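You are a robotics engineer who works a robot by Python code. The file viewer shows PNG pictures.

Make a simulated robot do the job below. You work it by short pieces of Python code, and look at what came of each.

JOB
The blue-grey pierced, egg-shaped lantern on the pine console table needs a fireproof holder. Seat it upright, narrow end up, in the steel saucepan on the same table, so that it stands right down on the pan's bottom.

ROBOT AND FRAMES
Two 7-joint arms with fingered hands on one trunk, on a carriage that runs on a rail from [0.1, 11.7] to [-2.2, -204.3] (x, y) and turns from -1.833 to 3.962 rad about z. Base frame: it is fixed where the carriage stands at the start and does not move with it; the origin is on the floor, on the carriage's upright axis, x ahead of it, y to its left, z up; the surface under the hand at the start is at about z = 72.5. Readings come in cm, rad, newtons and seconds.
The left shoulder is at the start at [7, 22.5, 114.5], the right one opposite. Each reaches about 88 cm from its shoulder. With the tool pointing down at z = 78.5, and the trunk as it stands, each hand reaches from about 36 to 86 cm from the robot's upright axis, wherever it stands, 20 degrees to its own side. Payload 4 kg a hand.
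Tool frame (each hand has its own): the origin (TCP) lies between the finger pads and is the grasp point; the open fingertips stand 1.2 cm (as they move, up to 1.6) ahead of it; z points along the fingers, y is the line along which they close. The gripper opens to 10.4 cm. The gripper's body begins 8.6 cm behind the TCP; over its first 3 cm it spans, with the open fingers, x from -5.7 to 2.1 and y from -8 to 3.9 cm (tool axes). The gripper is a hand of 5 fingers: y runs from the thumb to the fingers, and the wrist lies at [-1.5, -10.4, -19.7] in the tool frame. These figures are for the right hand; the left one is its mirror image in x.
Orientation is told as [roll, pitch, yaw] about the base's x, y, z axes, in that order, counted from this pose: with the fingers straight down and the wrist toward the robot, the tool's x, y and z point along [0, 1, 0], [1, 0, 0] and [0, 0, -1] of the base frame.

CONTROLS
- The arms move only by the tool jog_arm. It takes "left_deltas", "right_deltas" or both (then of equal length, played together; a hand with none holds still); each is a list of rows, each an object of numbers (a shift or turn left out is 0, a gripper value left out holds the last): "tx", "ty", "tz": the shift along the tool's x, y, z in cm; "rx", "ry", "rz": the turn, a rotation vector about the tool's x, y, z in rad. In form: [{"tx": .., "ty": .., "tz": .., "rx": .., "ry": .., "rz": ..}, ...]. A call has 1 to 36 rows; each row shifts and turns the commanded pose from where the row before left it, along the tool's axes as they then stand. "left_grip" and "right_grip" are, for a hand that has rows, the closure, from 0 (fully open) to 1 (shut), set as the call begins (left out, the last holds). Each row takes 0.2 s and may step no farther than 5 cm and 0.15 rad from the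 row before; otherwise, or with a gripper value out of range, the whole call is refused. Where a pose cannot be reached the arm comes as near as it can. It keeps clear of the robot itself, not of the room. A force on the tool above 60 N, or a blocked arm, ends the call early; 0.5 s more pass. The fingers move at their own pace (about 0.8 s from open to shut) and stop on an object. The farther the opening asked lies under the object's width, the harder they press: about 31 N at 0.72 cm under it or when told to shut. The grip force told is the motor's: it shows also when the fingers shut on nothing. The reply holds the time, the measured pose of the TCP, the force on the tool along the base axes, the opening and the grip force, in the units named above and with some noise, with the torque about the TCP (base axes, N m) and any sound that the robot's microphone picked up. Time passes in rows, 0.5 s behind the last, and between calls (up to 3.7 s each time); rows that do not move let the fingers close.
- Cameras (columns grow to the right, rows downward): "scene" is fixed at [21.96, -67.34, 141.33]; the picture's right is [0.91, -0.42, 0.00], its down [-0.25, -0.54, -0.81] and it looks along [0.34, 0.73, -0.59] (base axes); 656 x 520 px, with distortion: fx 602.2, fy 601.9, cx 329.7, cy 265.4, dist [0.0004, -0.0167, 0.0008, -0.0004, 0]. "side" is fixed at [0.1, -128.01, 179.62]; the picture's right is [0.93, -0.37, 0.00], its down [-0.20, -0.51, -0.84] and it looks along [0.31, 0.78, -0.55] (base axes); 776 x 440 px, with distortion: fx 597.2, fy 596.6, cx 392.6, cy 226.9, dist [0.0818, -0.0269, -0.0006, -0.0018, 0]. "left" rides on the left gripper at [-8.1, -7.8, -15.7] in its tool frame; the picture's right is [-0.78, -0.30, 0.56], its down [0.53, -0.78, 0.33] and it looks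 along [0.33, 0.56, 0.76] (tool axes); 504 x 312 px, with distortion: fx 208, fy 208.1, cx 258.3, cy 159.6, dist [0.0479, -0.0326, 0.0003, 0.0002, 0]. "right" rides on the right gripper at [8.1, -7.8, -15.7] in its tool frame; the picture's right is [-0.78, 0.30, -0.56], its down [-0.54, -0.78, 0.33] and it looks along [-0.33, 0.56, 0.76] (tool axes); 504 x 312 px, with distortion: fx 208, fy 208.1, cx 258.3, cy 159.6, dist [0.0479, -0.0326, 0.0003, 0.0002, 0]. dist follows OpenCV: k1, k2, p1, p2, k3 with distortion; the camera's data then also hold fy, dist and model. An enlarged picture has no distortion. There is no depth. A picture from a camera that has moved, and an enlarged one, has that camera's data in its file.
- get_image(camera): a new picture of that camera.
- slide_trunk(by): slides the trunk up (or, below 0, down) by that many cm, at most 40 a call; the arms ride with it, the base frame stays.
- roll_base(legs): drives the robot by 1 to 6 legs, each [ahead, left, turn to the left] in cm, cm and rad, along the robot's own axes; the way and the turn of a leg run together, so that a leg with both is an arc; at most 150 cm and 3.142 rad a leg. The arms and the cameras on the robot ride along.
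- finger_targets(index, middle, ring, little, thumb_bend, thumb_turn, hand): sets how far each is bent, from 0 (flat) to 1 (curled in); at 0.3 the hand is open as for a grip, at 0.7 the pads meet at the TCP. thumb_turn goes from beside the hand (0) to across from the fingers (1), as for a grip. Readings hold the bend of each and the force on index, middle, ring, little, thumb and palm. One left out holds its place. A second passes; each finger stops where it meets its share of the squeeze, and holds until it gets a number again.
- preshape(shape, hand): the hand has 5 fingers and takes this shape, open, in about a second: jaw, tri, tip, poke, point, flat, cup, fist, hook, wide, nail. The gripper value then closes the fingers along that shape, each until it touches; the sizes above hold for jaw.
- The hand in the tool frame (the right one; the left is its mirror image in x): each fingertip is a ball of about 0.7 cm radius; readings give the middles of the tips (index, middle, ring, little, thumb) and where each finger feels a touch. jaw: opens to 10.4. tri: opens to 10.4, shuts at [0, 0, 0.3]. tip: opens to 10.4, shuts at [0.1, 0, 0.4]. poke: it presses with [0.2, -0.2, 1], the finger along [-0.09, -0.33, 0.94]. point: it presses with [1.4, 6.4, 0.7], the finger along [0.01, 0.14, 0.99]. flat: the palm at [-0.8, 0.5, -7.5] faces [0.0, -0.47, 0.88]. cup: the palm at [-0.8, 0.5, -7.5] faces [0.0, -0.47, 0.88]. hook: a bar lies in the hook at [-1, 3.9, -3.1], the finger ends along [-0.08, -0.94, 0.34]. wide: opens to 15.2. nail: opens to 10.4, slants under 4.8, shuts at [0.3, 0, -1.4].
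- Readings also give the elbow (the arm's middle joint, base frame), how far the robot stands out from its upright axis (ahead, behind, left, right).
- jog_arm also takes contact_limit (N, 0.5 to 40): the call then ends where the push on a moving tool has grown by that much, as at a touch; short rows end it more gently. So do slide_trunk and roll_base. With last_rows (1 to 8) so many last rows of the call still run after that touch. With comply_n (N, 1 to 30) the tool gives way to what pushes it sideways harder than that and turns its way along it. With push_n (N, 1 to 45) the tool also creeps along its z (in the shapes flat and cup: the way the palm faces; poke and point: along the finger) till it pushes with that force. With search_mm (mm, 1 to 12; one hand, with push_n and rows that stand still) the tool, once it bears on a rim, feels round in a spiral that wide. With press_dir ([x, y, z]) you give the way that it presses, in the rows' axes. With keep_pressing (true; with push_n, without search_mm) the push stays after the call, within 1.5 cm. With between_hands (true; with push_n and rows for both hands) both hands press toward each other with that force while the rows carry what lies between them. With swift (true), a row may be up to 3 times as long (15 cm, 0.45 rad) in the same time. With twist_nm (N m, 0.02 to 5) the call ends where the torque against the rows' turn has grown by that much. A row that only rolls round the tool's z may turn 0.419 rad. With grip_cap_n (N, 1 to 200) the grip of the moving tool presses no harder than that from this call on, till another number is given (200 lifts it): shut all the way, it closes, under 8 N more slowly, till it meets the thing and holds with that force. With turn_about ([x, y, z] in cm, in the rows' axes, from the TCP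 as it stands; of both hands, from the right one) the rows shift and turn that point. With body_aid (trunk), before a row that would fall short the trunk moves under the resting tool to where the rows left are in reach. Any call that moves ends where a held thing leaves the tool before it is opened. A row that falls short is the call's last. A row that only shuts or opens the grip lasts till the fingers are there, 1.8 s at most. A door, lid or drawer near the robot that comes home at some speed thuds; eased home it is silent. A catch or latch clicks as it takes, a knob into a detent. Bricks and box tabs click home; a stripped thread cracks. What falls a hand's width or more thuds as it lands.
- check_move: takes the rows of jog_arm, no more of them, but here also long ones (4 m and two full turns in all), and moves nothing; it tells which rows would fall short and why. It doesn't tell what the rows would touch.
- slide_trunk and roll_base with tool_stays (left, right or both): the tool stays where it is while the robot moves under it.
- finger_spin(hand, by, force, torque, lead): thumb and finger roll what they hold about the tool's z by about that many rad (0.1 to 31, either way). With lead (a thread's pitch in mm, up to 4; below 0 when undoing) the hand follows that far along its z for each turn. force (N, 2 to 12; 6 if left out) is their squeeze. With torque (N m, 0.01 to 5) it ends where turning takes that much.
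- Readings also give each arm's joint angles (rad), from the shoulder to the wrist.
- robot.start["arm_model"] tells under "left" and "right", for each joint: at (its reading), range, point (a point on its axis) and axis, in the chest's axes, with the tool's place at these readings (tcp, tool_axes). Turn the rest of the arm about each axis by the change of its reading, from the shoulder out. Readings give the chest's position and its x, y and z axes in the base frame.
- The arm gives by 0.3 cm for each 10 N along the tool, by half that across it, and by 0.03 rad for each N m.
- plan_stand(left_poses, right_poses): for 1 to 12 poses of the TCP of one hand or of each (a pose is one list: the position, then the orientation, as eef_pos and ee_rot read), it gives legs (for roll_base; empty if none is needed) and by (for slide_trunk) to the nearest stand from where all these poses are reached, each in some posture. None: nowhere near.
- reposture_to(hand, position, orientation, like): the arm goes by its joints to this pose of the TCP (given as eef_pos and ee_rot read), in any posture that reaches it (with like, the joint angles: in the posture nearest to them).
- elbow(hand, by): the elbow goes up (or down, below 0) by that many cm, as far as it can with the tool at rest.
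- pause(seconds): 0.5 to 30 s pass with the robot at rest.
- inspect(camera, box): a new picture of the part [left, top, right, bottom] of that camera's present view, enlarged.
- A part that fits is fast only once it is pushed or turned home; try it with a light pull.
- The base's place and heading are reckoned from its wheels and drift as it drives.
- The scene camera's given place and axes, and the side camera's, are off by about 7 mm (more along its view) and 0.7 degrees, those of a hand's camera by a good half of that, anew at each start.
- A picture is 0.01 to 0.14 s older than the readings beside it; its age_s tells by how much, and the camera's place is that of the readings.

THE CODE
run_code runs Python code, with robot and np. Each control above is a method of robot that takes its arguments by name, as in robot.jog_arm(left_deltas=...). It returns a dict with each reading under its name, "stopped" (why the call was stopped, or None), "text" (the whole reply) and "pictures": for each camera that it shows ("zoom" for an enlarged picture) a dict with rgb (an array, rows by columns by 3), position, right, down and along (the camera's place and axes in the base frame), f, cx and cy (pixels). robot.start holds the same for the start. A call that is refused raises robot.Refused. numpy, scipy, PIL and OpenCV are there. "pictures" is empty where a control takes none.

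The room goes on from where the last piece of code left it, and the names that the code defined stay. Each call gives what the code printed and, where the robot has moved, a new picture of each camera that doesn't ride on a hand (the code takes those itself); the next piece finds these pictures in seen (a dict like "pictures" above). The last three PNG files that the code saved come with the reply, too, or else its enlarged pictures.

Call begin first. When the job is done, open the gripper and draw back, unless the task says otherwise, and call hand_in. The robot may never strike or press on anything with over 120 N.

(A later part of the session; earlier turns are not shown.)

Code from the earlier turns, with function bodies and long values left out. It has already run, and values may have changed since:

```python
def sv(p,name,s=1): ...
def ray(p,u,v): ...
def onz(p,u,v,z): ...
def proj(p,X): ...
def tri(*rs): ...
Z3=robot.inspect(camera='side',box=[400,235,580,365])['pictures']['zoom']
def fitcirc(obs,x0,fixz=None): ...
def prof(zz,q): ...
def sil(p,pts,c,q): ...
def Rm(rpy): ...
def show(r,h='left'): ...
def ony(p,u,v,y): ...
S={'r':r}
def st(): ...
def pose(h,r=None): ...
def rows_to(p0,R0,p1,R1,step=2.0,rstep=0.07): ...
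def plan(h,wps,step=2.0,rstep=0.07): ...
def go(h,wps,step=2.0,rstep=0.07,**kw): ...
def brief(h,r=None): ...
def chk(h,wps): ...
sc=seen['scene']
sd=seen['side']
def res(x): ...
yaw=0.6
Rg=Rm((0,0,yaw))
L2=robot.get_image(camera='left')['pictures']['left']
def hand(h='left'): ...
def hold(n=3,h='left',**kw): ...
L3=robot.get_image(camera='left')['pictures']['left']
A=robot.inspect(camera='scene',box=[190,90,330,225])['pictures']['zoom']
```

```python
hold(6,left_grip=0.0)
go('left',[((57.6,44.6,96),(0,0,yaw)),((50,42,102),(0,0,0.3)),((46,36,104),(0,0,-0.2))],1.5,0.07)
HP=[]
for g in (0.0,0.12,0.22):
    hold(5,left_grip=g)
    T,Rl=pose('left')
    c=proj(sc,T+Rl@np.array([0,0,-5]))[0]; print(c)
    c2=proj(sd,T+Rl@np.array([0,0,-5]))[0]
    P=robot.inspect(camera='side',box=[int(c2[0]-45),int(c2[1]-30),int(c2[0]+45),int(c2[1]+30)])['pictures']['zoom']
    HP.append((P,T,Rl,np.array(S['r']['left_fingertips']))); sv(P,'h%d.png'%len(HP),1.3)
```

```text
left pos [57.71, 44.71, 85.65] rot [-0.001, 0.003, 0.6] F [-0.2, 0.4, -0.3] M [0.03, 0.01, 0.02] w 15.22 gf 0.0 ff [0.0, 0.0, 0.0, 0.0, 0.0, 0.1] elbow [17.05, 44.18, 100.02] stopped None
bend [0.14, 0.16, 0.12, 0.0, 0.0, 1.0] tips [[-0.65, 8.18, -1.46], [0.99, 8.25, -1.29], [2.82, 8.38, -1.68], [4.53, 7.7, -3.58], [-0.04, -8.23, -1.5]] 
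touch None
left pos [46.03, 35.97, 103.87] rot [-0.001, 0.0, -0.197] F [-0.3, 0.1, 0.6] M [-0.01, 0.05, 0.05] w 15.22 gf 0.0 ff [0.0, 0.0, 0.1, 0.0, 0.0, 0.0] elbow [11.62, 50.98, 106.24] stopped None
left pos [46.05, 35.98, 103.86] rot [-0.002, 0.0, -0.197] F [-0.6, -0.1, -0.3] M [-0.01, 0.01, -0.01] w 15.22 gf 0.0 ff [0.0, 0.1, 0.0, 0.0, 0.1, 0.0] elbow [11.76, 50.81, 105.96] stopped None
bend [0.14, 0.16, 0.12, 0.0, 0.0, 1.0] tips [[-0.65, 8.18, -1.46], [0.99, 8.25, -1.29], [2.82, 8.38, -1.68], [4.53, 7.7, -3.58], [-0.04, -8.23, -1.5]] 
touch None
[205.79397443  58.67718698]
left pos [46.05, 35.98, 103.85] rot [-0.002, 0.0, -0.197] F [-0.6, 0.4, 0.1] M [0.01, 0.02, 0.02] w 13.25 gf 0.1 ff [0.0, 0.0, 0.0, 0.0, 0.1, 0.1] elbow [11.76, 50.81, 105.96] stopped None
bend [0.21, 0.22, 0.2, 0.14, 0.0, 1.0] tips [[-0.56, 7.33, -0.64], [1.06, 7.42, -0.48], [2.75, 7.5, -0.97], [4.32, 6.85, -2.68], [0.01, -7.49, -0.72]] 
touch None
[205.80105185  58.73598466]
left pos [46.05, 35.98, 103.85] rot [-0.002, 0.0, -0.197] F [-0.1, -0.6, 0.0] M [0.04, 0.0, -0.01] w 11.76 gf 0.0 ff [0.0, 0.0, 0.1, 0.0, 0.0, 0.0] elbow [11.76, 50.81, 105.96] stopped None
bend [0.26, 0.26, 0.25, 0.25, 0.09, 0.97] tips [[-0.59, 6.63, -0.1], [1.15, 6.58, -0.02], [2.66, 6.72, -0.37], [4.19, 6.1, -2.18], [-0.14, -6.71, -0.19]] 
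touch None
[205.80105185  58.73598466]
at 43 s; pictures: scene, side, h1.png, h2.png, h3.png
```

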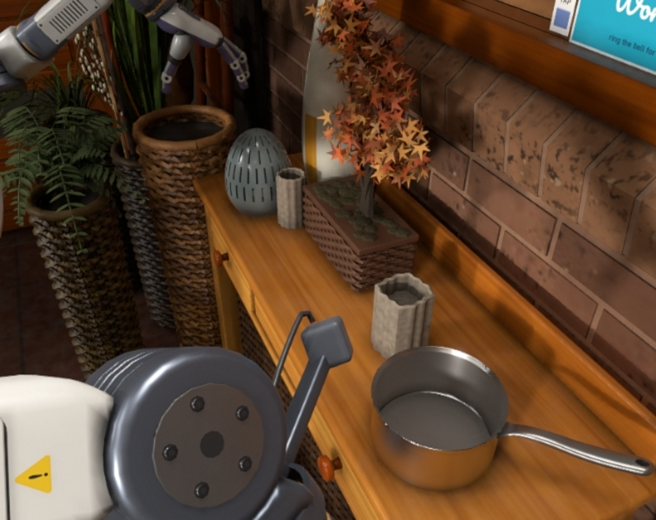

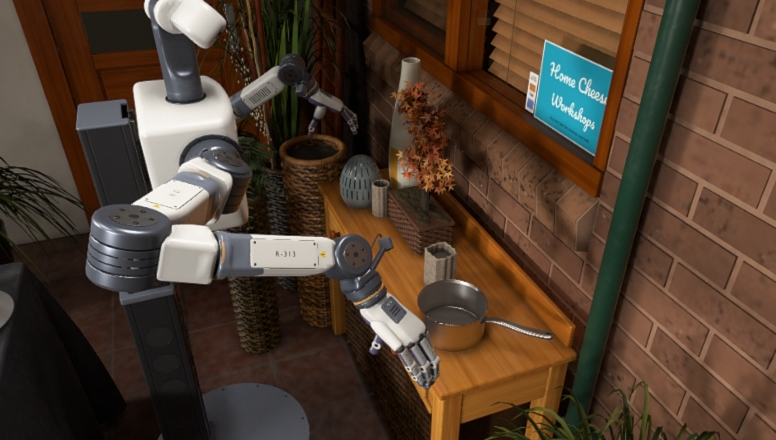

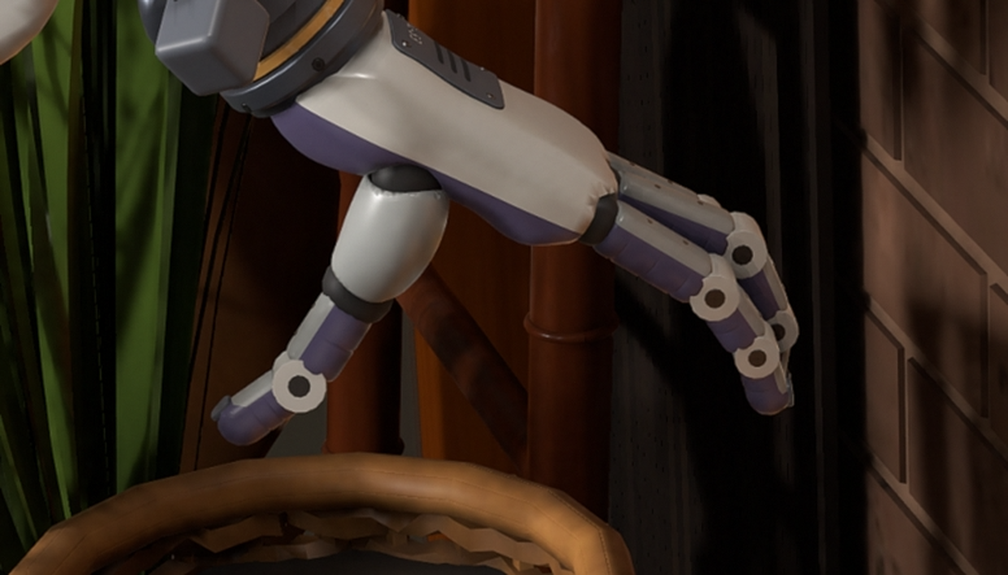

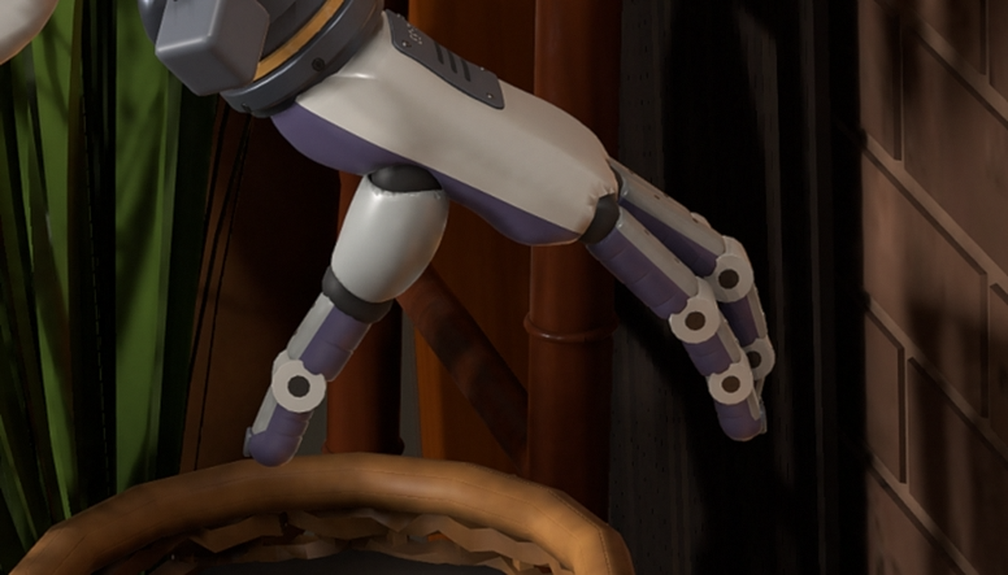

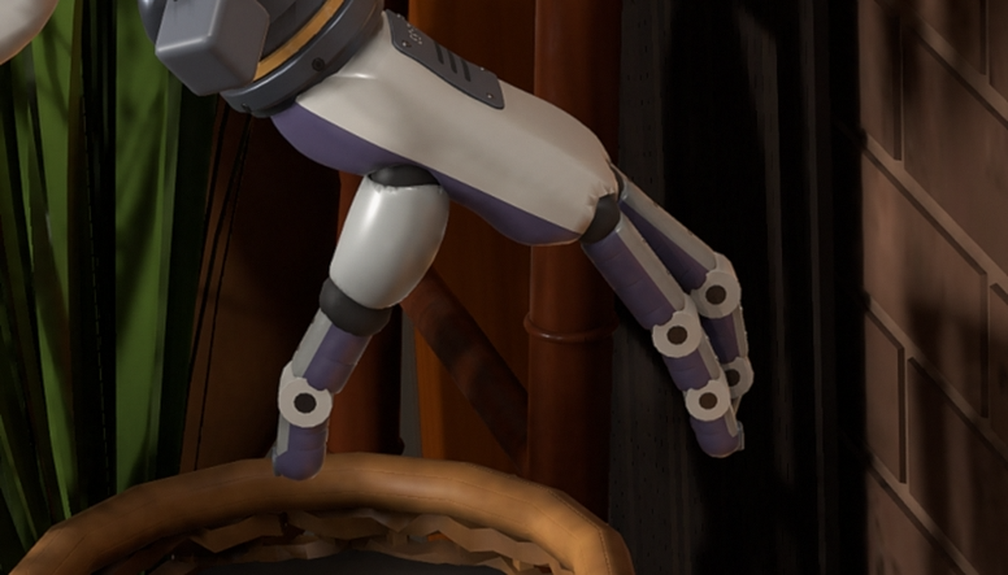

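```python
def totool(i,u,v,x):
    P,T,Rl,tips=HP[i]; o,d=ray(P,u/1.3,v/1.3); o=Rl.T@(o-T); d=Rl.T@d
    return o+d*(x-o[0])/d[0]
for i,(th,ix) in enumerate([((243,420),(767,392)),((273,440),(740,416)),((299,454),(717,434))]):
    print(totool(i,*th,0).round(2),HP[i][3][4],totool(i,*ix,-0.6).round(2),HP[i][3][0])
off=np.mean([HP[2][3][4]-totool(2,299,454,0),HP[2][3][0]-totool(2,717,434,-0.6)],0); print(off)
for n,pts,x in [('thumb',[(324,462),(330,425),(335,398),(350,370),(368,340),(388,320),(410,295),(435,262),(447,220)],0),('palm',[(460,205),(500,232),(530,245),(575,242)],-1),('index',[(590,255),(620,292),(650,330),(668,372),(688,410),(697,445)],-0.7),('joints',[(304,403),(355,308)],-0.4),('ixj',[(677,335),(708,402),(603,218)],-1.2)]:
    print(n,[(totool(2,u,v,x)+off)[1:].round(2).tolist() for u,v in pts])
for n,pts,x in [('thumb open',[(326,385),(345,362),(368,325),(388,312),(410,287),(435,255)],0)]:
    print(n,[(totool(0,u,v,x)+off)[1:].round(2).tolist() for u,v in pts])
```

```text
[-0.   -8.59 -1.3 ] [-0.04 -8.23 -1.5 ] [-0.6   7.96 -1.19] [-0.65  8.18 -1.46]
[ 0.   -7.71 -0.55] [ 0.01 -7.49 -0.72] [-0.6   7.07 -0.44] [-0.56  7.33 -0.64]
[ 0.   -6.93 -0.01] [-0.14 -6.71 -0.19] [-0.6   6.31  0.12] [-0.59  6.63 -0.1 ]
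[-0.065       0.26925164 -0.19868782]
thumb [[-5.9, 0.13], [-5.62, -1.12], [-5.4, -2.02], [-4.86, -2.92], [-4.23, -3.88], [-3.57, -4.5], [-2.83, -5.28], [-1.98, -6.32], [-1.53, -7.67]]
palm [[-1.16, -8.53], [0.02, -7.56], [0.93, -7.06], [2.33, -7.06]]
index [[2.8, -6.47], [3.69, -5.18], [4.58, -3.83], [5.09, -2.37], [5.67, -1.02], [5.92, 0.2]]
joints [[-6.39, -2.1], [-4.58, -5.15]]
ixj [[5.37, -3.81], [6.27, -1.47], [3.22, -7.86]]
thumb open [[-5.65, -2.47], [-5.0, -3.19], [-4.2, -4.38], [-3.55, -4.76], [-2.81, -5.54], [-1.97, -6.54]]
at 43 s; pictures: none, as the robot has not moved
```

```python
hold(5,left_grip=0.0)
go('left',[((50,42,102),(0,0,0.3)),((57.74,44.3,96),(0,0,yaw)),((57.74,44.3,90.16),(0,0,yaw))],1.5,0.07)
L4=robot.get_image(camera='left')['pictures']['left']; sv(L4,'l.png',2)
```

```text
left pos [46.05, 35.98, 103.85] rot [-0.002, 0.0, -0.197] F [-1.2, -0.1, -1.6] M [-0.02, 0.03, -0.03] w 15.15 gf 0.1 ff [0.0, 0.1, 0.0, 0.0, 0.1, 0.1] elbow [11.76, 50.81, 105.96] stopped None
bend [0.14, 0.16, 0.13, 0.01, 0.0, 1.0] tips [[-0.64, 8.3, -1.31], [1.12, 8.31, -1.3], [2.83, 8.35, -1.67], [4.53, 7.65, -3.67], [0.0, -8.39, -1.48]] 
touch None
left pos [57.68, 44.42, 90.32] rot [-0.002, 0.003, 0.601] F [0.7, 0.0, 0.9] M [-0.04, 0.01, 0.03] w 15.15 gf 0.0 ff [0.0, 0.1, 0.0, 0.0, 0.1, 0.0] elbow [17.86, 45.12, 101.38] stopped None
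at 49 s; pictures: scene, side, l.png
```

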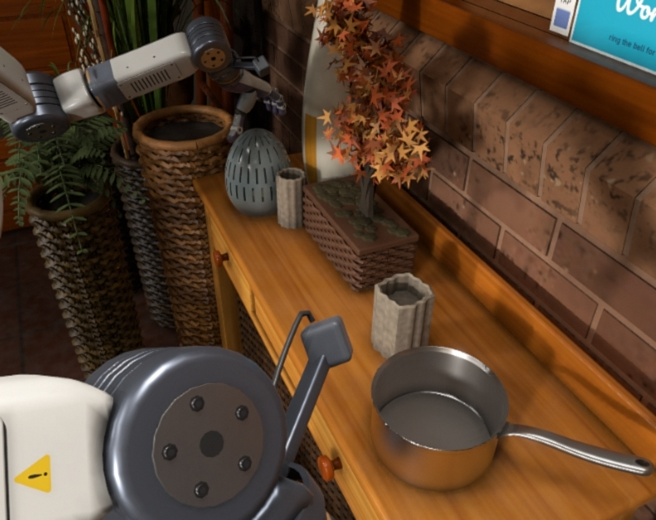

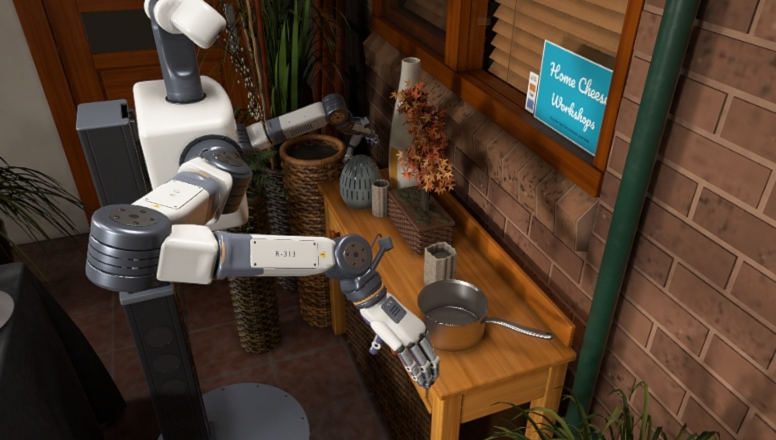

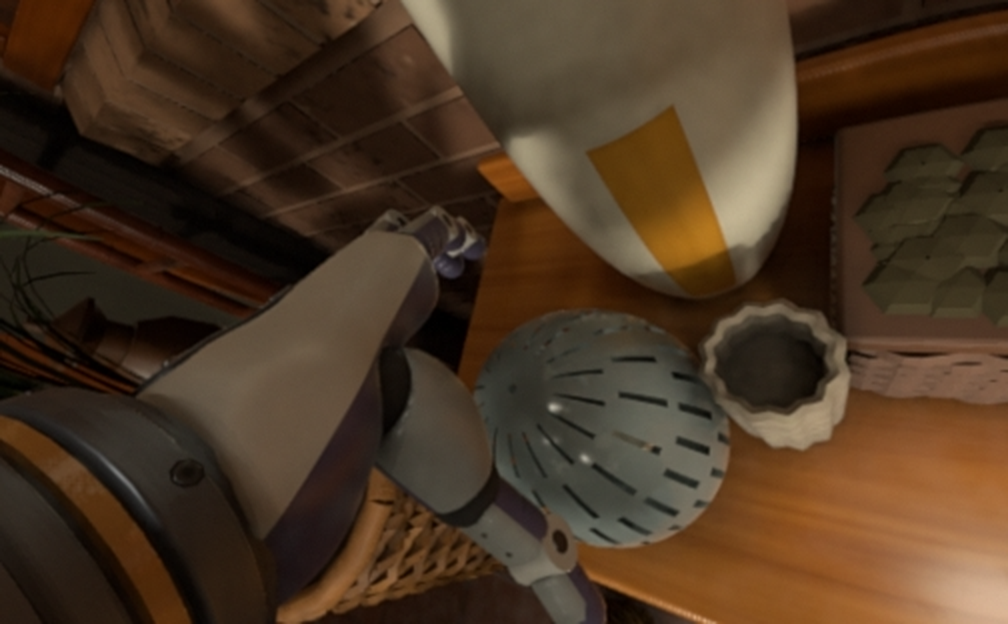

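```python
d=onz(L4,512/2,387/2,89.9)-onz(L2,508/2,391/2,89.9); print(d)
C=np.array([57.56,45.1])+d[:2]; print(C)
tcp=C-(Rg@np.array([0.5,0.55,0]))[:2]; print(tcp)
go('left',[((tcp[0],tcp[1],85.5),(0,0,yaw))],1.0,0.08,contact_limit=3)
go('left',[((tcp[0],tcp[1],82.6),(0,0,yaw))],0.15,0.08,contact_limit=2); hand()
hold(10,left_grip=1.0,grip_cap_n=5)
A=robot.inspect(camera='scene',box=[190,90,330,225])['pictures']['zoom']; sv(A,'a.png',1.5)
```

```text
[0.12831258 0.11684474 0.        ]
[57.68831258 45.21684474]
[57.51669923 44.49362357]
left pos [57.45, 44.33, 85.49] rot [0.002, -0.006, 0.599] F [-0.1, -1.2, 0.2] M [0.0, 0.0, -0.01] w 15.15 gf 0.0 ff [0.0, 0.0, 0.0, 0.1, 0.0, 0.0] elbow [16.85, 44.06, 100.1] stopped None
left pos [57.63, 44.38, 82.97] rot [-0.001, 0.0, 0.597] F [-1.0, -1.8, 0.3] M [0.05, -0.05, 0.0] w 15.15 gf 0.0 ff [0.0, 0.0, 0.1, 0.0, 1.5, 0.1] elbow [16.66, 43.5, 99.42] stopped stopped in row 20 (left hand): the force on the tool changed by as much as was asked; the commanded pose now lies on the row's line, as far along as the tool got
bend [0.14, 0.16, 0.13, 0.01, 0.0, 1.0] tips [[-0.64, 8.3, -1.31], [1.12, 8.31, -1.3], [2.83, 8.35, -1.67], [4.53, 7.65, -3.67], [-0.08, -8.41, -1.49]] 
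touch [None, None, None, None, [0.59, -3.63, -4.92]]
left pos [57.67, 44.47, 83.18] rot [-0.001, -0.002, 0.601] F [1.0, -0.6, 2.3] M [0.17, -0.21, 0.0] w 14.05 gf 4.6 ff [2.4, 1.7, 0.8, 0.0, 3.9, 0.0] elbow [16.66, 43.5, 99.42] stopped None
bend [0.22, 0.21, 0.22, 0.19, 0.0, 1.0] tips [[-0.56, 7.25, -0.63], [1.12, 7.48, -0.57], [2.76, 7.13, -0.69], [4.33, 6.52, -2.48], [0.0, -8.21, -1.26]] 
touch [[-0.46, 6.87, -0.4], [0.96, 6.91, -0.4], [2.69, 6.59, -0.47], None, [0.62, -3.58, -4.92]]
at 59 s; pictures: scene, side, a.png
```

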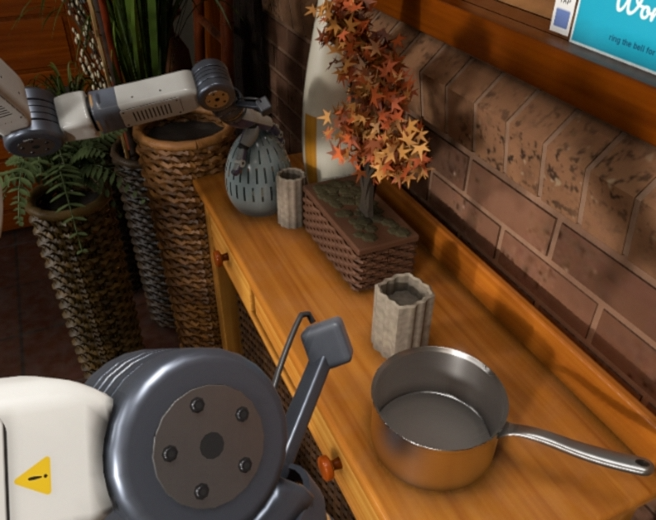

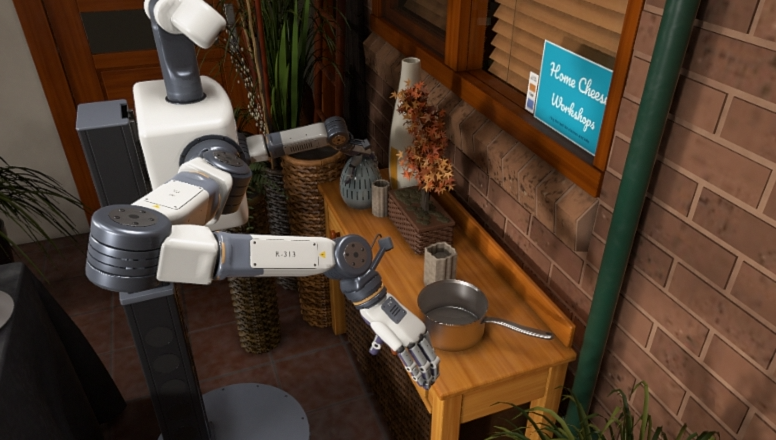

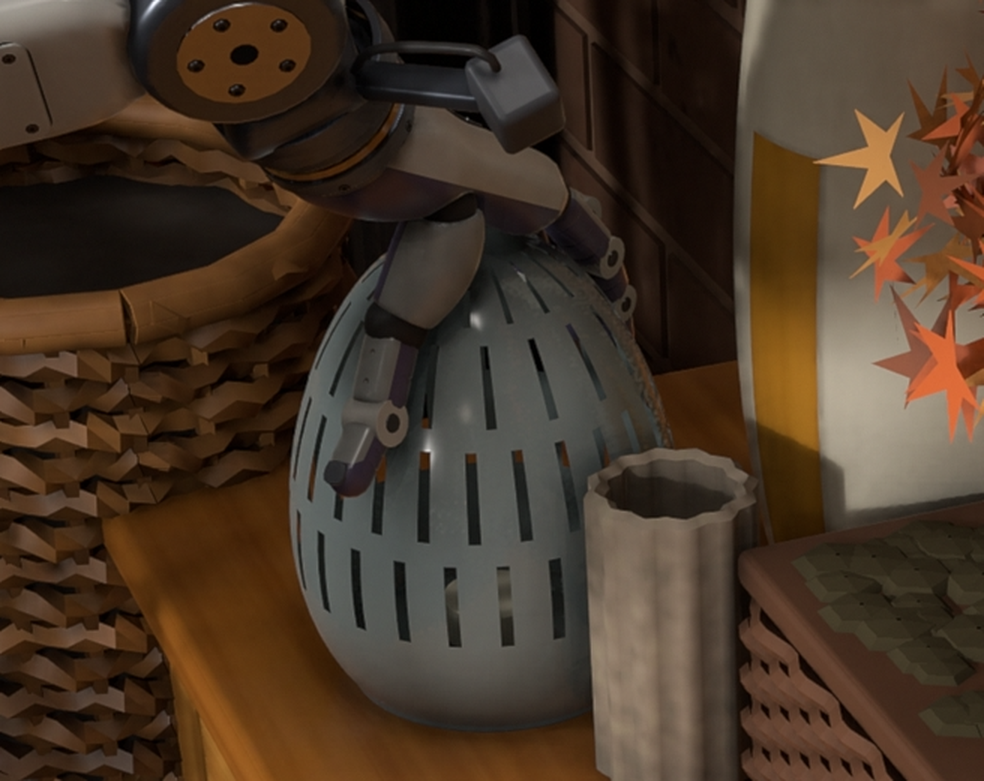

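```python
hold(4,left_grip=0.0)
S['r']=robot.jog_arm(left_deltas=[dict(tz=-0.25),dict(tz=-0.25),dict(tz=0),dict(tz=0)]); brief('left')
hold(10,left_grip=1.0,grip_cap_n=5)
A=robot.inspect(camera='scene',box=[190,90,330,225])['pictures']['zoom']; sv(A,'a.png',1.5)
```

```text
left pos [57.55, 44.38, 83.06] rot [-0.003, 0.002, 0.599] F [-2.5, -0.8, 1.3] M [0.03, 0.01, 0.04] w 14.83 gf 0.1 ff [0.0, 0.0, 0.0, 0.0, 1.7, 0.1] elbow [16.66, 43.5, 99.42] stopped None
bend [0.17, 0.18, 0.17, 0.15, 0.0, 1.0] tips [[-0.68, 7.91, -1.1], [1.12, 8.12, -1.11], [2.81, 7.81, -1.12], [4.34, 6.7, -2.71], [0.0, -8.4, -1.51]] 
touch [None, None, None, None, [0.53, -3.64, -4.93]]
left pos [57.63, 44.33, 83.59] rot [-0.003, 0.004, 0.599] F [-0.2, -0.8, -0.4] M [0.01, 0.03, 0.02] w 15.1 gf 0.1 ff [0.0, 0.0, 0.1, 0.1, 0.0, 0.1] elbow [16.57, 43.63, 99.54] stopped None
left pos [57.65, 44.34, 83.62] rot [-0.003, 0.002, 0.599] F [1.8, 0.3, 1.4] M [0.0, 0.02, 0.03] w 12.95 gf 5.0 ff [1.7, 1.1, 0.0, 0.0, 1.5, 0.0] elbow [16.57, 43.63, 99.54] stopped None
bend [0.22, 0.22, 0.22, 0.19, 0.02, 1.0] tips [[-0.6, 7.19, -0.6], [1.16, 7.51, -0.51], [2.81, 7.27, -0.67], [4.38, 6.51, -2.52], [0.0, -6.52, -0.22]] 
touch [[-0.52, 6.68, -0.42], [1.08, 6.89, -0.32], None, None, [0.15, -5.92, 0.0]]
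at 64 s; pictures: scene, side, a.png
```

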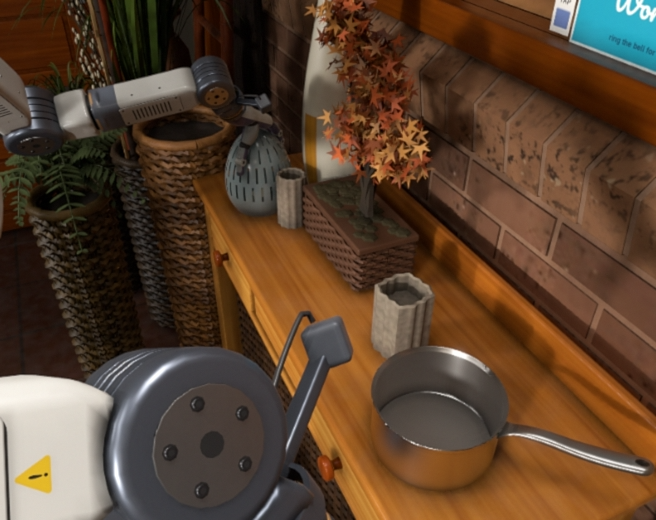

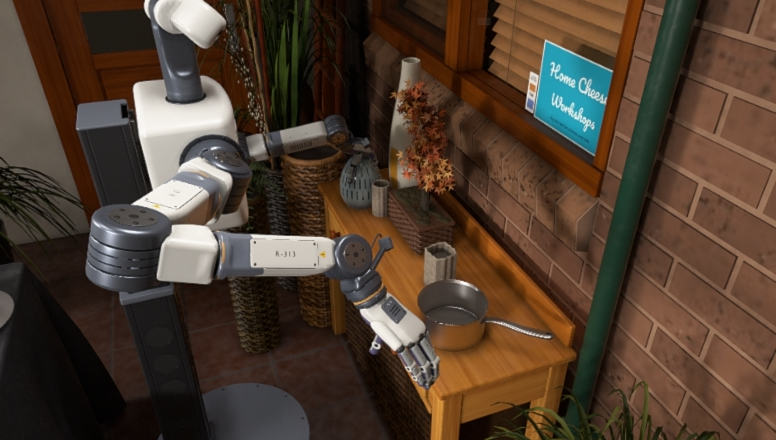

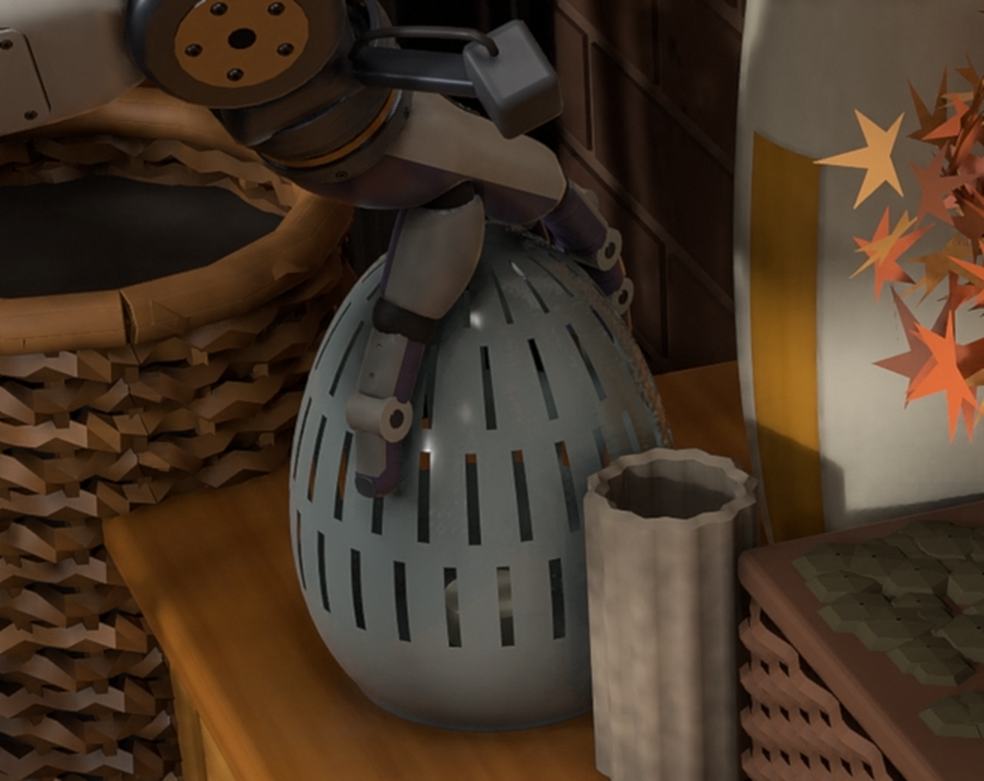

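```python
hold(5,left_grip=1.0,grip_cap_n=15)
hold(6,left_grip=1.0,grip_cap_n=40)
for i in range(4):
    S['r']=robot.jog_arm(left_deltas=[dict(tz=-0.15),dict(tz=-0.15),dict(tz=0),dict(tz=0),dict(tz=0)]); brief('left'); hand()
    if S['r']['stopped']: break
A=robot.inspect(camera='scene',box=[190,90,330,225])['pictures']['zoom']; sv(A,'a.png',1.5)
```

```text
left pos [57.57, 44.4, 83.54] rot [-0.003, 0.002, 0.599] F [0.9, 0.4, 1.7] M [0.01, -0.01, -0.01] w 12.93 gf 15.2 ff [6.3, 3.5, 1.0, 0.0, 9.7, 0.0] elbow [16.57, 43.63, 99.54] stopped None
bend [0.23, 0.22, 0.22, 0.19, 0.02, 1.0] tips [[-0.59, 7.08, -0.47], [1.14, 7.37, -0.62], [2.78, 7.07, -0.7], [4.38, 6.51, -2.52], [0.01, -6.35, -0.17]] 
touch [[-0.55, 6.65, -0.44], [1.14, 6.91, -0.36], [2.64, 6.56, -0.45], None, [-0.03, -5.78, 0.05]]
left pos [57.62, 44.38, 83.6] rot [-0.004, 0.006, 0.596] F [-0.3, 0.0, 4.0] M [-0.07, 0.08, 0.01] w 12.44 gf 31.1 ff [13.3, 6.9, 2.8, 0.1, 23.2, 0.0] elbow [16.7, 43.53, 99.53] stopped None
bend [0.23, 0.22, 0.23, 0.21, 0.17, 1.0] tips [[-0.59, 7.08, -0.47], [1.21, 7.25, -0.58], [2.78, 6.92, -0.57], [4.29, 6.44, -2.37], [-0.09, -6.22, -0.03]] 
touch [[-0.51, 6.67, -0.38], [1.11, 6.83, -0.4], [2.61, 6.62, -0.46], None, [-0.03, -5.82, 0.09]]
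left pos [57.63, 44.4, 83.65] rot [-0.002, 0.007, 0.597] F [-0.7, -2.1, 0.9] M [-0.09, 0.09, -0.02] w 12.32 gf 31.1 ff [13.1, 6.9, 2.9, 0.0, 24.2, 0.0] elbow [16.92, 44.0, 99.38] stopped None
bend [0.23, 0.23, 0.23, 0.2, 0.38, 1.0] tips [[-0.59, 7.08, -0.47], [1.03, 7.31, -0.53], [2.75, 7.04, -0.61], [4.29, 6.44, -2.37], [-0.09, -6.22, -0.03]] 
touch [[-0.57, 6.64, -0.34], [0.99, 6.82, -0.4], [2.73, 6.61, -0.37], None, [-0.03, -5.8, 0.06]]
left pos [57.7, 44.35, 84.02] rot [-0.004, 0.003, 0.601] F [0.9, 0.2, -1.1] M [-0.02, -0.06, 0.03] w 12.02 gf 31.1 ff [14.2, 8.6, 1.7, 0.1, 23.1, 0.0] elbow [16.9, 43.84, 99.98] stopped None
bend [0.25, 0.24, 0.24, 0.26, 0.38, 1.0] tips [[-0.67, 6.85, -0.3], [1.01, 7.13, -0.31], [2.74, 6.93, -0.57], [4.16, 6.05, -2.15], [0.07, -6.12, -0.01]] 
touch [[-0.58, 6.45, -0.16], [1.1, 6.7, -0.19], [2.67, 6.4, -0.37], None, [0.1, -5.7, 0.16]]
left pos [57.78, 44.54, 84.3] rot [-0.001, 0.007, 0.598] F [0.1, -0.2, -2.3] M [-0.05, 0.07, -0.02] w 12.01 gf 30.8 ff [12.6, 7.4, 1.5, 0.0, 22.0, 0.1] elbow [16.9, 43.84, 99.98] stopped None
bend [0.25, 0.24, 0.25, 0.27, 0.38, 0.98] tips [[-0.68, 6.81, -0.25], [1.08, 6.98, -0.2], [2.72, 6.84, -0.52], [4.24, 5.92, -2.04], [0.02, -6.17, -0.03]] 
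touch [[-0.6, 6.46, -0.1], [0.99, 6.58, -0.17], [2.6, 6.38, -0.29], None, [0.05, -5.71, 0.21]]
left pos [57.83, 44.57, 84.7] rot [-0.004, 0.003, 0.598] F [0.2, 1.0, -0.5] M [-0.07, 0.1, 0.03] w 11.85 gf 30.8 ff [13.5, 8.5, 1.7, 0.2, 23.2, 0.0] elbow [16.9, 43.98, 99.57] stopped None
bend [0.26, 0.24, 0.25, 0.28, 0.38, 0.97] tips [[-0.64, 6.7, -0.35], [1.18, 7.03, -0.27], [2.78, 6.69, -0.48], [4.41, 6.01, -2.17], [-0.07, -5.84, 0.11]] 
touch [[-0.64, 6.43, -0.13], [1.1, 6.48, -0.08], [2.7, 6.23, -0.28], None, [-0.05, -5.4, 0.32]]
at 71 s; pictures: scene, side, a.png
```

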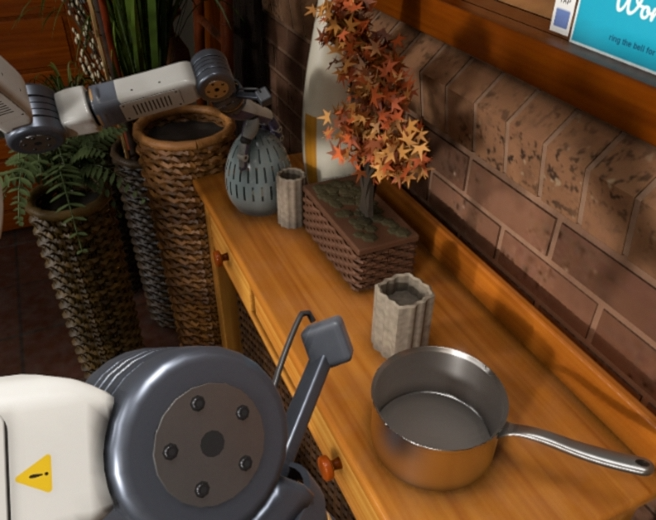

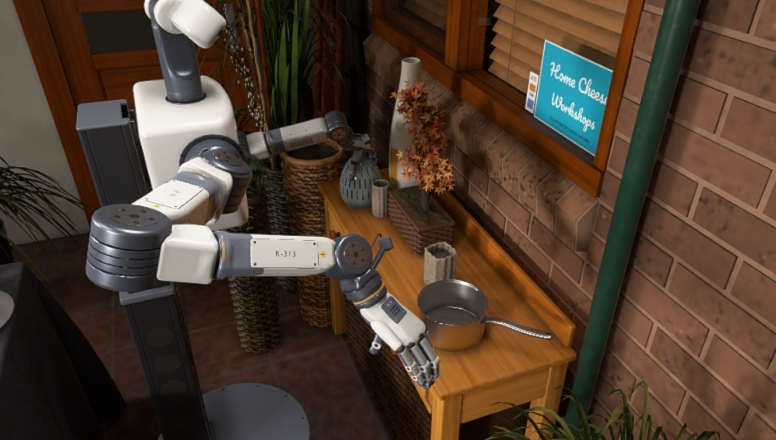

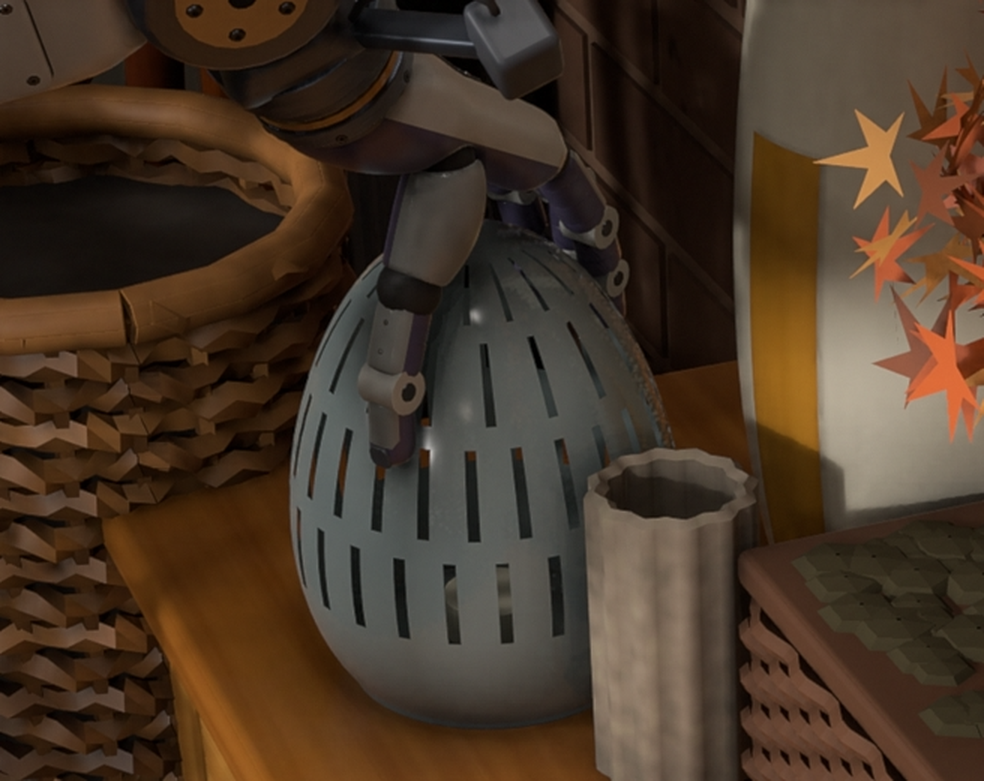

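```python
hold(6,left_grip=0.0)
go('left',[((57.7,44.5,96),(0,0,yaw)),((48,40,104),(0,0,0.4)),((44,26,106),(0,0,0.5))],1.5,0.07)
L5=robot.get_image(camera='left')['pictures']['left']; sv(L5,'l5.png',2)
chk('left',[((46,5,106),(0,0,0.3)),((48,-10,106),(0,0,0.0))])
```

```text
left pos [57.81, 44.54, 84.67] rot [-0.003, 0.002, 0.598] F [0.6, -0.3, -0.3] M [0.01, -0.05, -0.03] w 15.19 gf 0.0 ff [0.1, 0.1, 0.1, 0.0, 0.1, 0.0] elbow [16.58, 44.2, 99.68] stopped None
bend [0.14, 0.16, 0.13, 0.01, 0.0, 1.0] tips [[-0.49, 8.21, -1.47], [1.12, 8.2, -1.44], [2.83, 8.24, -1.73], [4.52, 7.63, -3.51], [0.05, -8.38, -1.58]] 
touch None
left pos [43.9, 25.84, 106.02] rot [0.0, -0.003, 0.497] F [-0.4, -0.1, 0.1] M [0.02, -0.01, -0.04] w 15.19 gf 0.0 ff [0.0, 0.0, 0.0, 0.1, 0.0, 0.0] elbow [23.27, 49.98, 113.08] stopped None
every row is in reach
left fingertips at the last pose, as now bent (base frame): [[56.2, -10.5, 107.5], [56.3, -8.8, 107.5], [56.3, -7.1, 107.8], [55.7, -5.3, 109.8], [39.7, -9.9, 107.8]]
at 79 s; pictures: scene, side, l5.png
```

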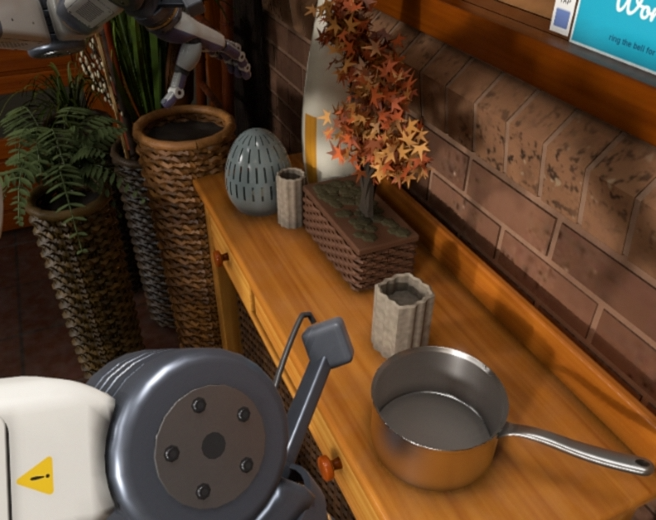

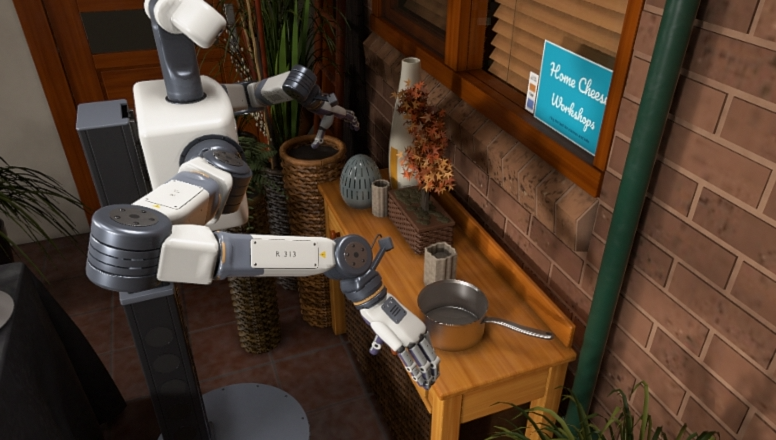

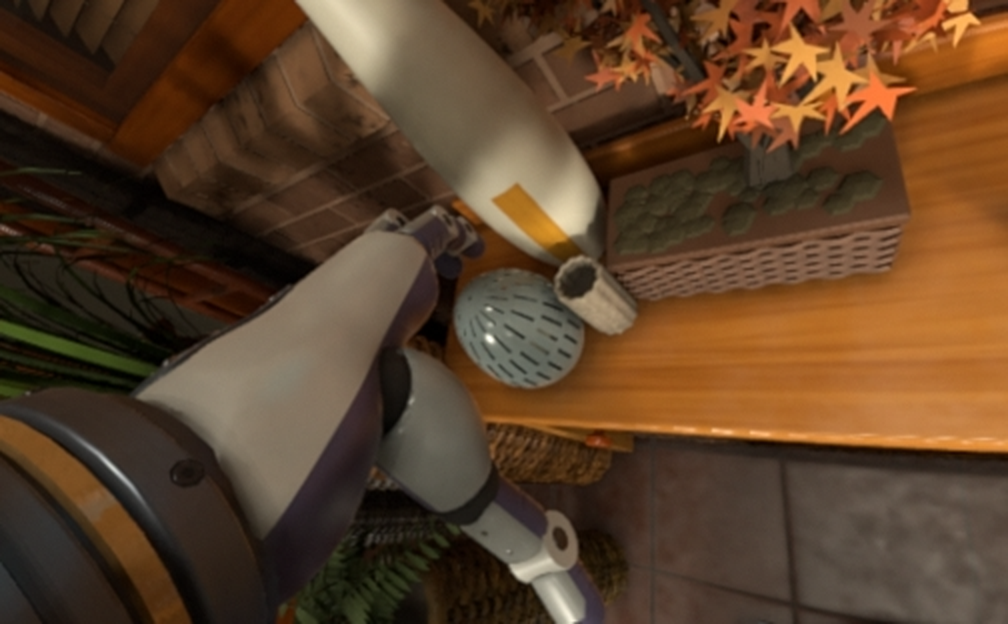

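```python
w=[((43,8,104),(0,0,0.3))]
chk('left',w)
go('left',w,2,0.07)
L6=robot.get_image(camera='left')['pictures']['left']; sv(L6,'l6.png',2)
w=[((48,-12,100),(0,0,0.0))]
chk('left',w)
go('left',w,2,0.07)
L7=robot.get_image(camera='left')['pictures']['left']; sv(L7,'l7.png',2)
```

```text
every row is in reach
left fingertips at the last pose, as now bent (base frame): [[51.0, 10.0, 105.5], [50.6, 11.6, 105.5], [50.1, 13.2, 105.8], [49.0, 14.8, 107.8], [35.1, 5.6, 105.8]]
left pos [43.13, 8.1, 104.14] rot [-0.003, 0.0, 0.303] F [1.1, 0.7, -0.3] M [0.02, 0.03, 0.0] w 15.19 gf 0.1 ff [0.0, 0.0, 0.0, 0.0, 0.1, 0.0] elbow [37.05, 38.22, 121.16] stopped None
every row is in reach
left fingertips at the last pose, as now bent (base frame): [[56.0, -12.6, 101.4], [56.1, -10.9, 101.4], [56.1, -9.2, 101.7], [55.6, -7.4, 103.7], [39.5, -12.0, 101.6]]
left pos [47.9, -12.01, 100.1] rot [0.002, 0.003, -0.002] F [-0.6, 0.4, 0.2] M [0.02, -0.04, 0.03] w 15.19 gf 0.1 ff [0.0, 0.0, 0.0, 0.1, 0.0, 0.0] elbow [41.28, 21.38, 123.23] stopped None
at 84 s; pictures: scene, side, l6.png, l7.png
```

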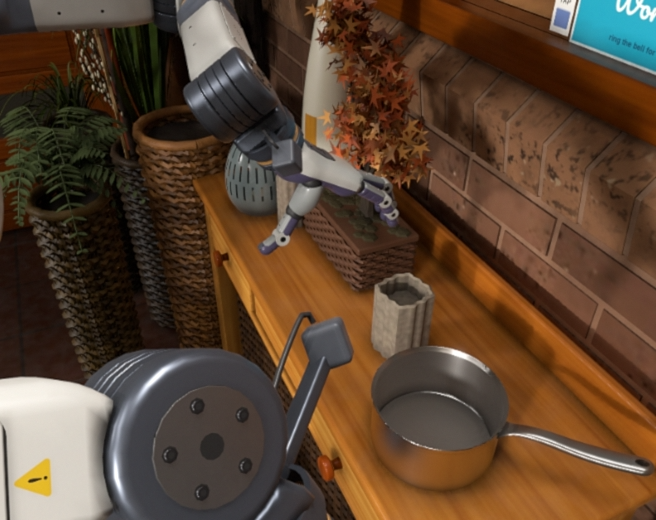

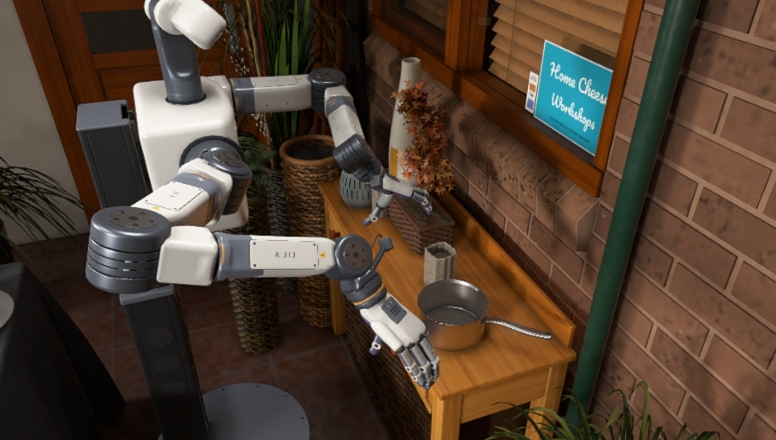

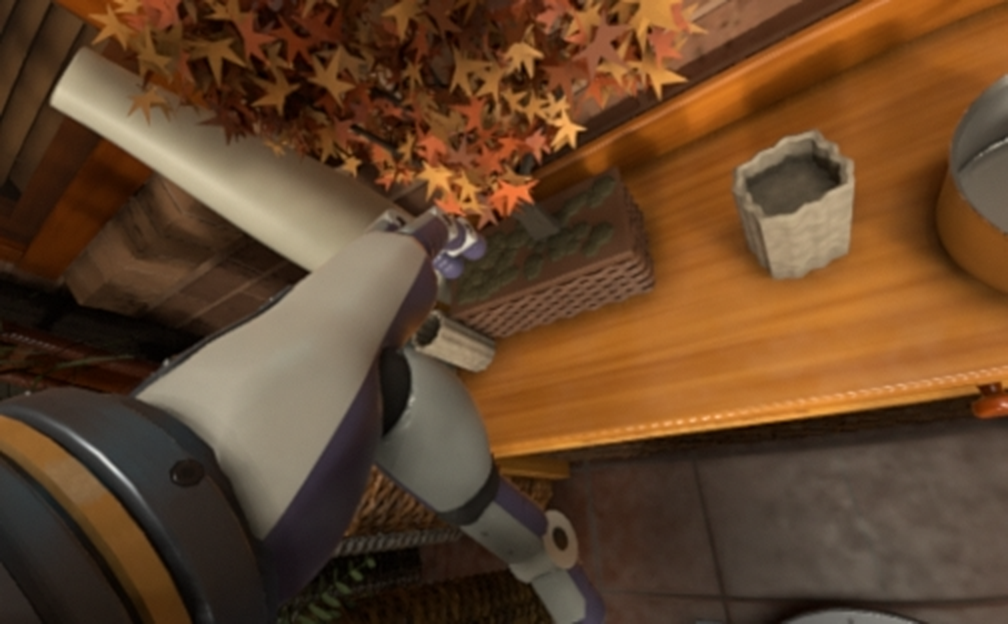

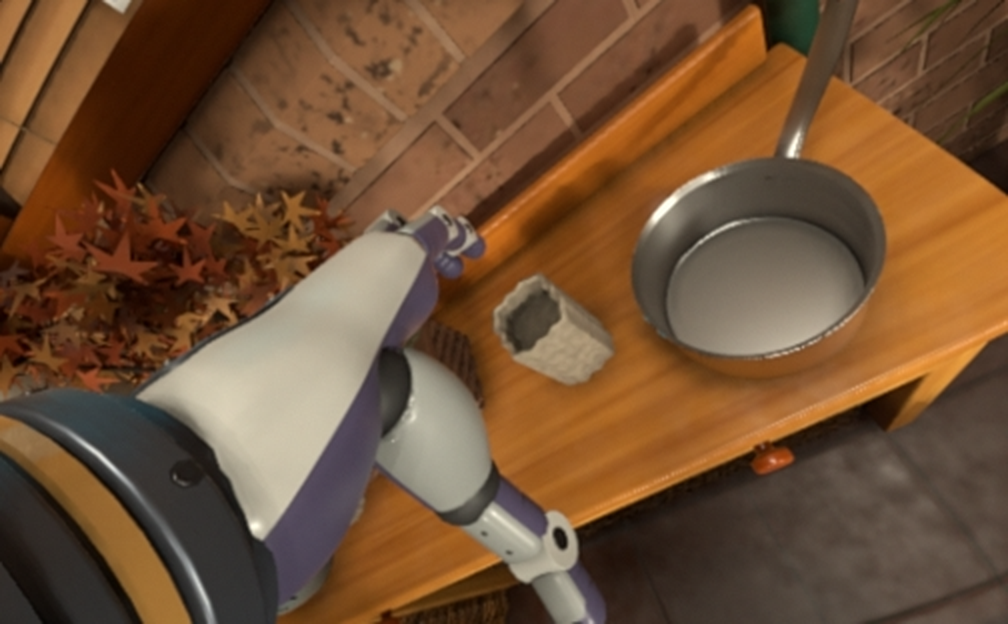

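```python
P7=robot.inspect(camera='left',box=[300,65,460,200])['pictures']['zoom']; sv(P7,'p7.png',2)
w=[((58,-20,96),(0,0,0.0))]
chk('left',w)
go('left',w,2,0.07)
L8=robot.get_image(camera='left')['pictures']['left']; sv(L8,'l8.png',2)
print('pot2',tri(ray(L6,795/2,178/2),ray(L7,530/2,318/2)),tri(ray(L6,795/2,178/2),ray(L7,530/2,318/2),ray(Z3,222,52)))
print('edge',[onz(L5,u/2,v/2,72.5).round(1) for u,v in [(500,418),(700,428),(900,438)]],[onz(L6,u/2,v/2,72.5).round(1) for u,v in [(500,450),(700,422),(950,378)]],[onz(L7,u/2,v/2,72.5).round(1) for u,v in [(600,510),(900,375)]])
print('basket',tri(ray(L5,910/2,215/2),ray(L6,645/2,250/2)),onz(L5,890/2,270/2,72.5),onz(L5,640/2,301/2,72.5),onz(L6,652/2,287/2,72.5))
print('leaf',tri(ray(L5,880/2,93/2),ray(L6,510/2,193/2)))
```

```text
every row is in reach
left fingertips at the last pose, as now bent (base frame): [[66.1, -20.6, 97.3], [66.2, -18.9, 97.3], [66.2, -17.2, 97.6], [65.6, -15.4, 99.6], [49.6, -20.0, 97.5]]
left pos [58.02, -20.07, 95.92] rot [0.001, 0.01, -0.002] F [0.6, 0.1, 0.9] M [-0.05, 0.01, 0.0] w 15.19 gf 0.1 ff [0.0, 0.0, 0.1, 0.0, 0.0, 0.0] elbow [39.04, 12.27, 118.48] stopped None
pot2 (array([62.90259164, -7.52393302, 83.87909835]), [0.22, 0.22]) (array([62.65836047, -7.53883004, 84.11885025]), [0.29, 0.18, 0.13])
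edge [array([47.4, 52.2, 72.5]), array([47.3, 25.4, 72.5]), array([47.3,  9.5, 72.5])] [array([46.8, 31.9, 72.5]), array([46.6,  6.2, 72.5]), array([ 47.1, -13.4,  72.5])] [array([46.3, -2.2, 72.5]), array([ 46.3, -29.9,  72.5])]
basket (array([65.5497629 ,  6.76457181, 77.758791  ]), [0.02, 0.02]) [62.97356639  8.00837512 72.5       ] [62.99793566 32.04002729 72.5       ] [63.44706197  7.98886437 72.5       ]
leaf (array([60.57200839, 10.97289013, 99.3824638 ]), [0.04, 0.04])
at 86 s; pictures: scene, side, p7.png, l8.png
```

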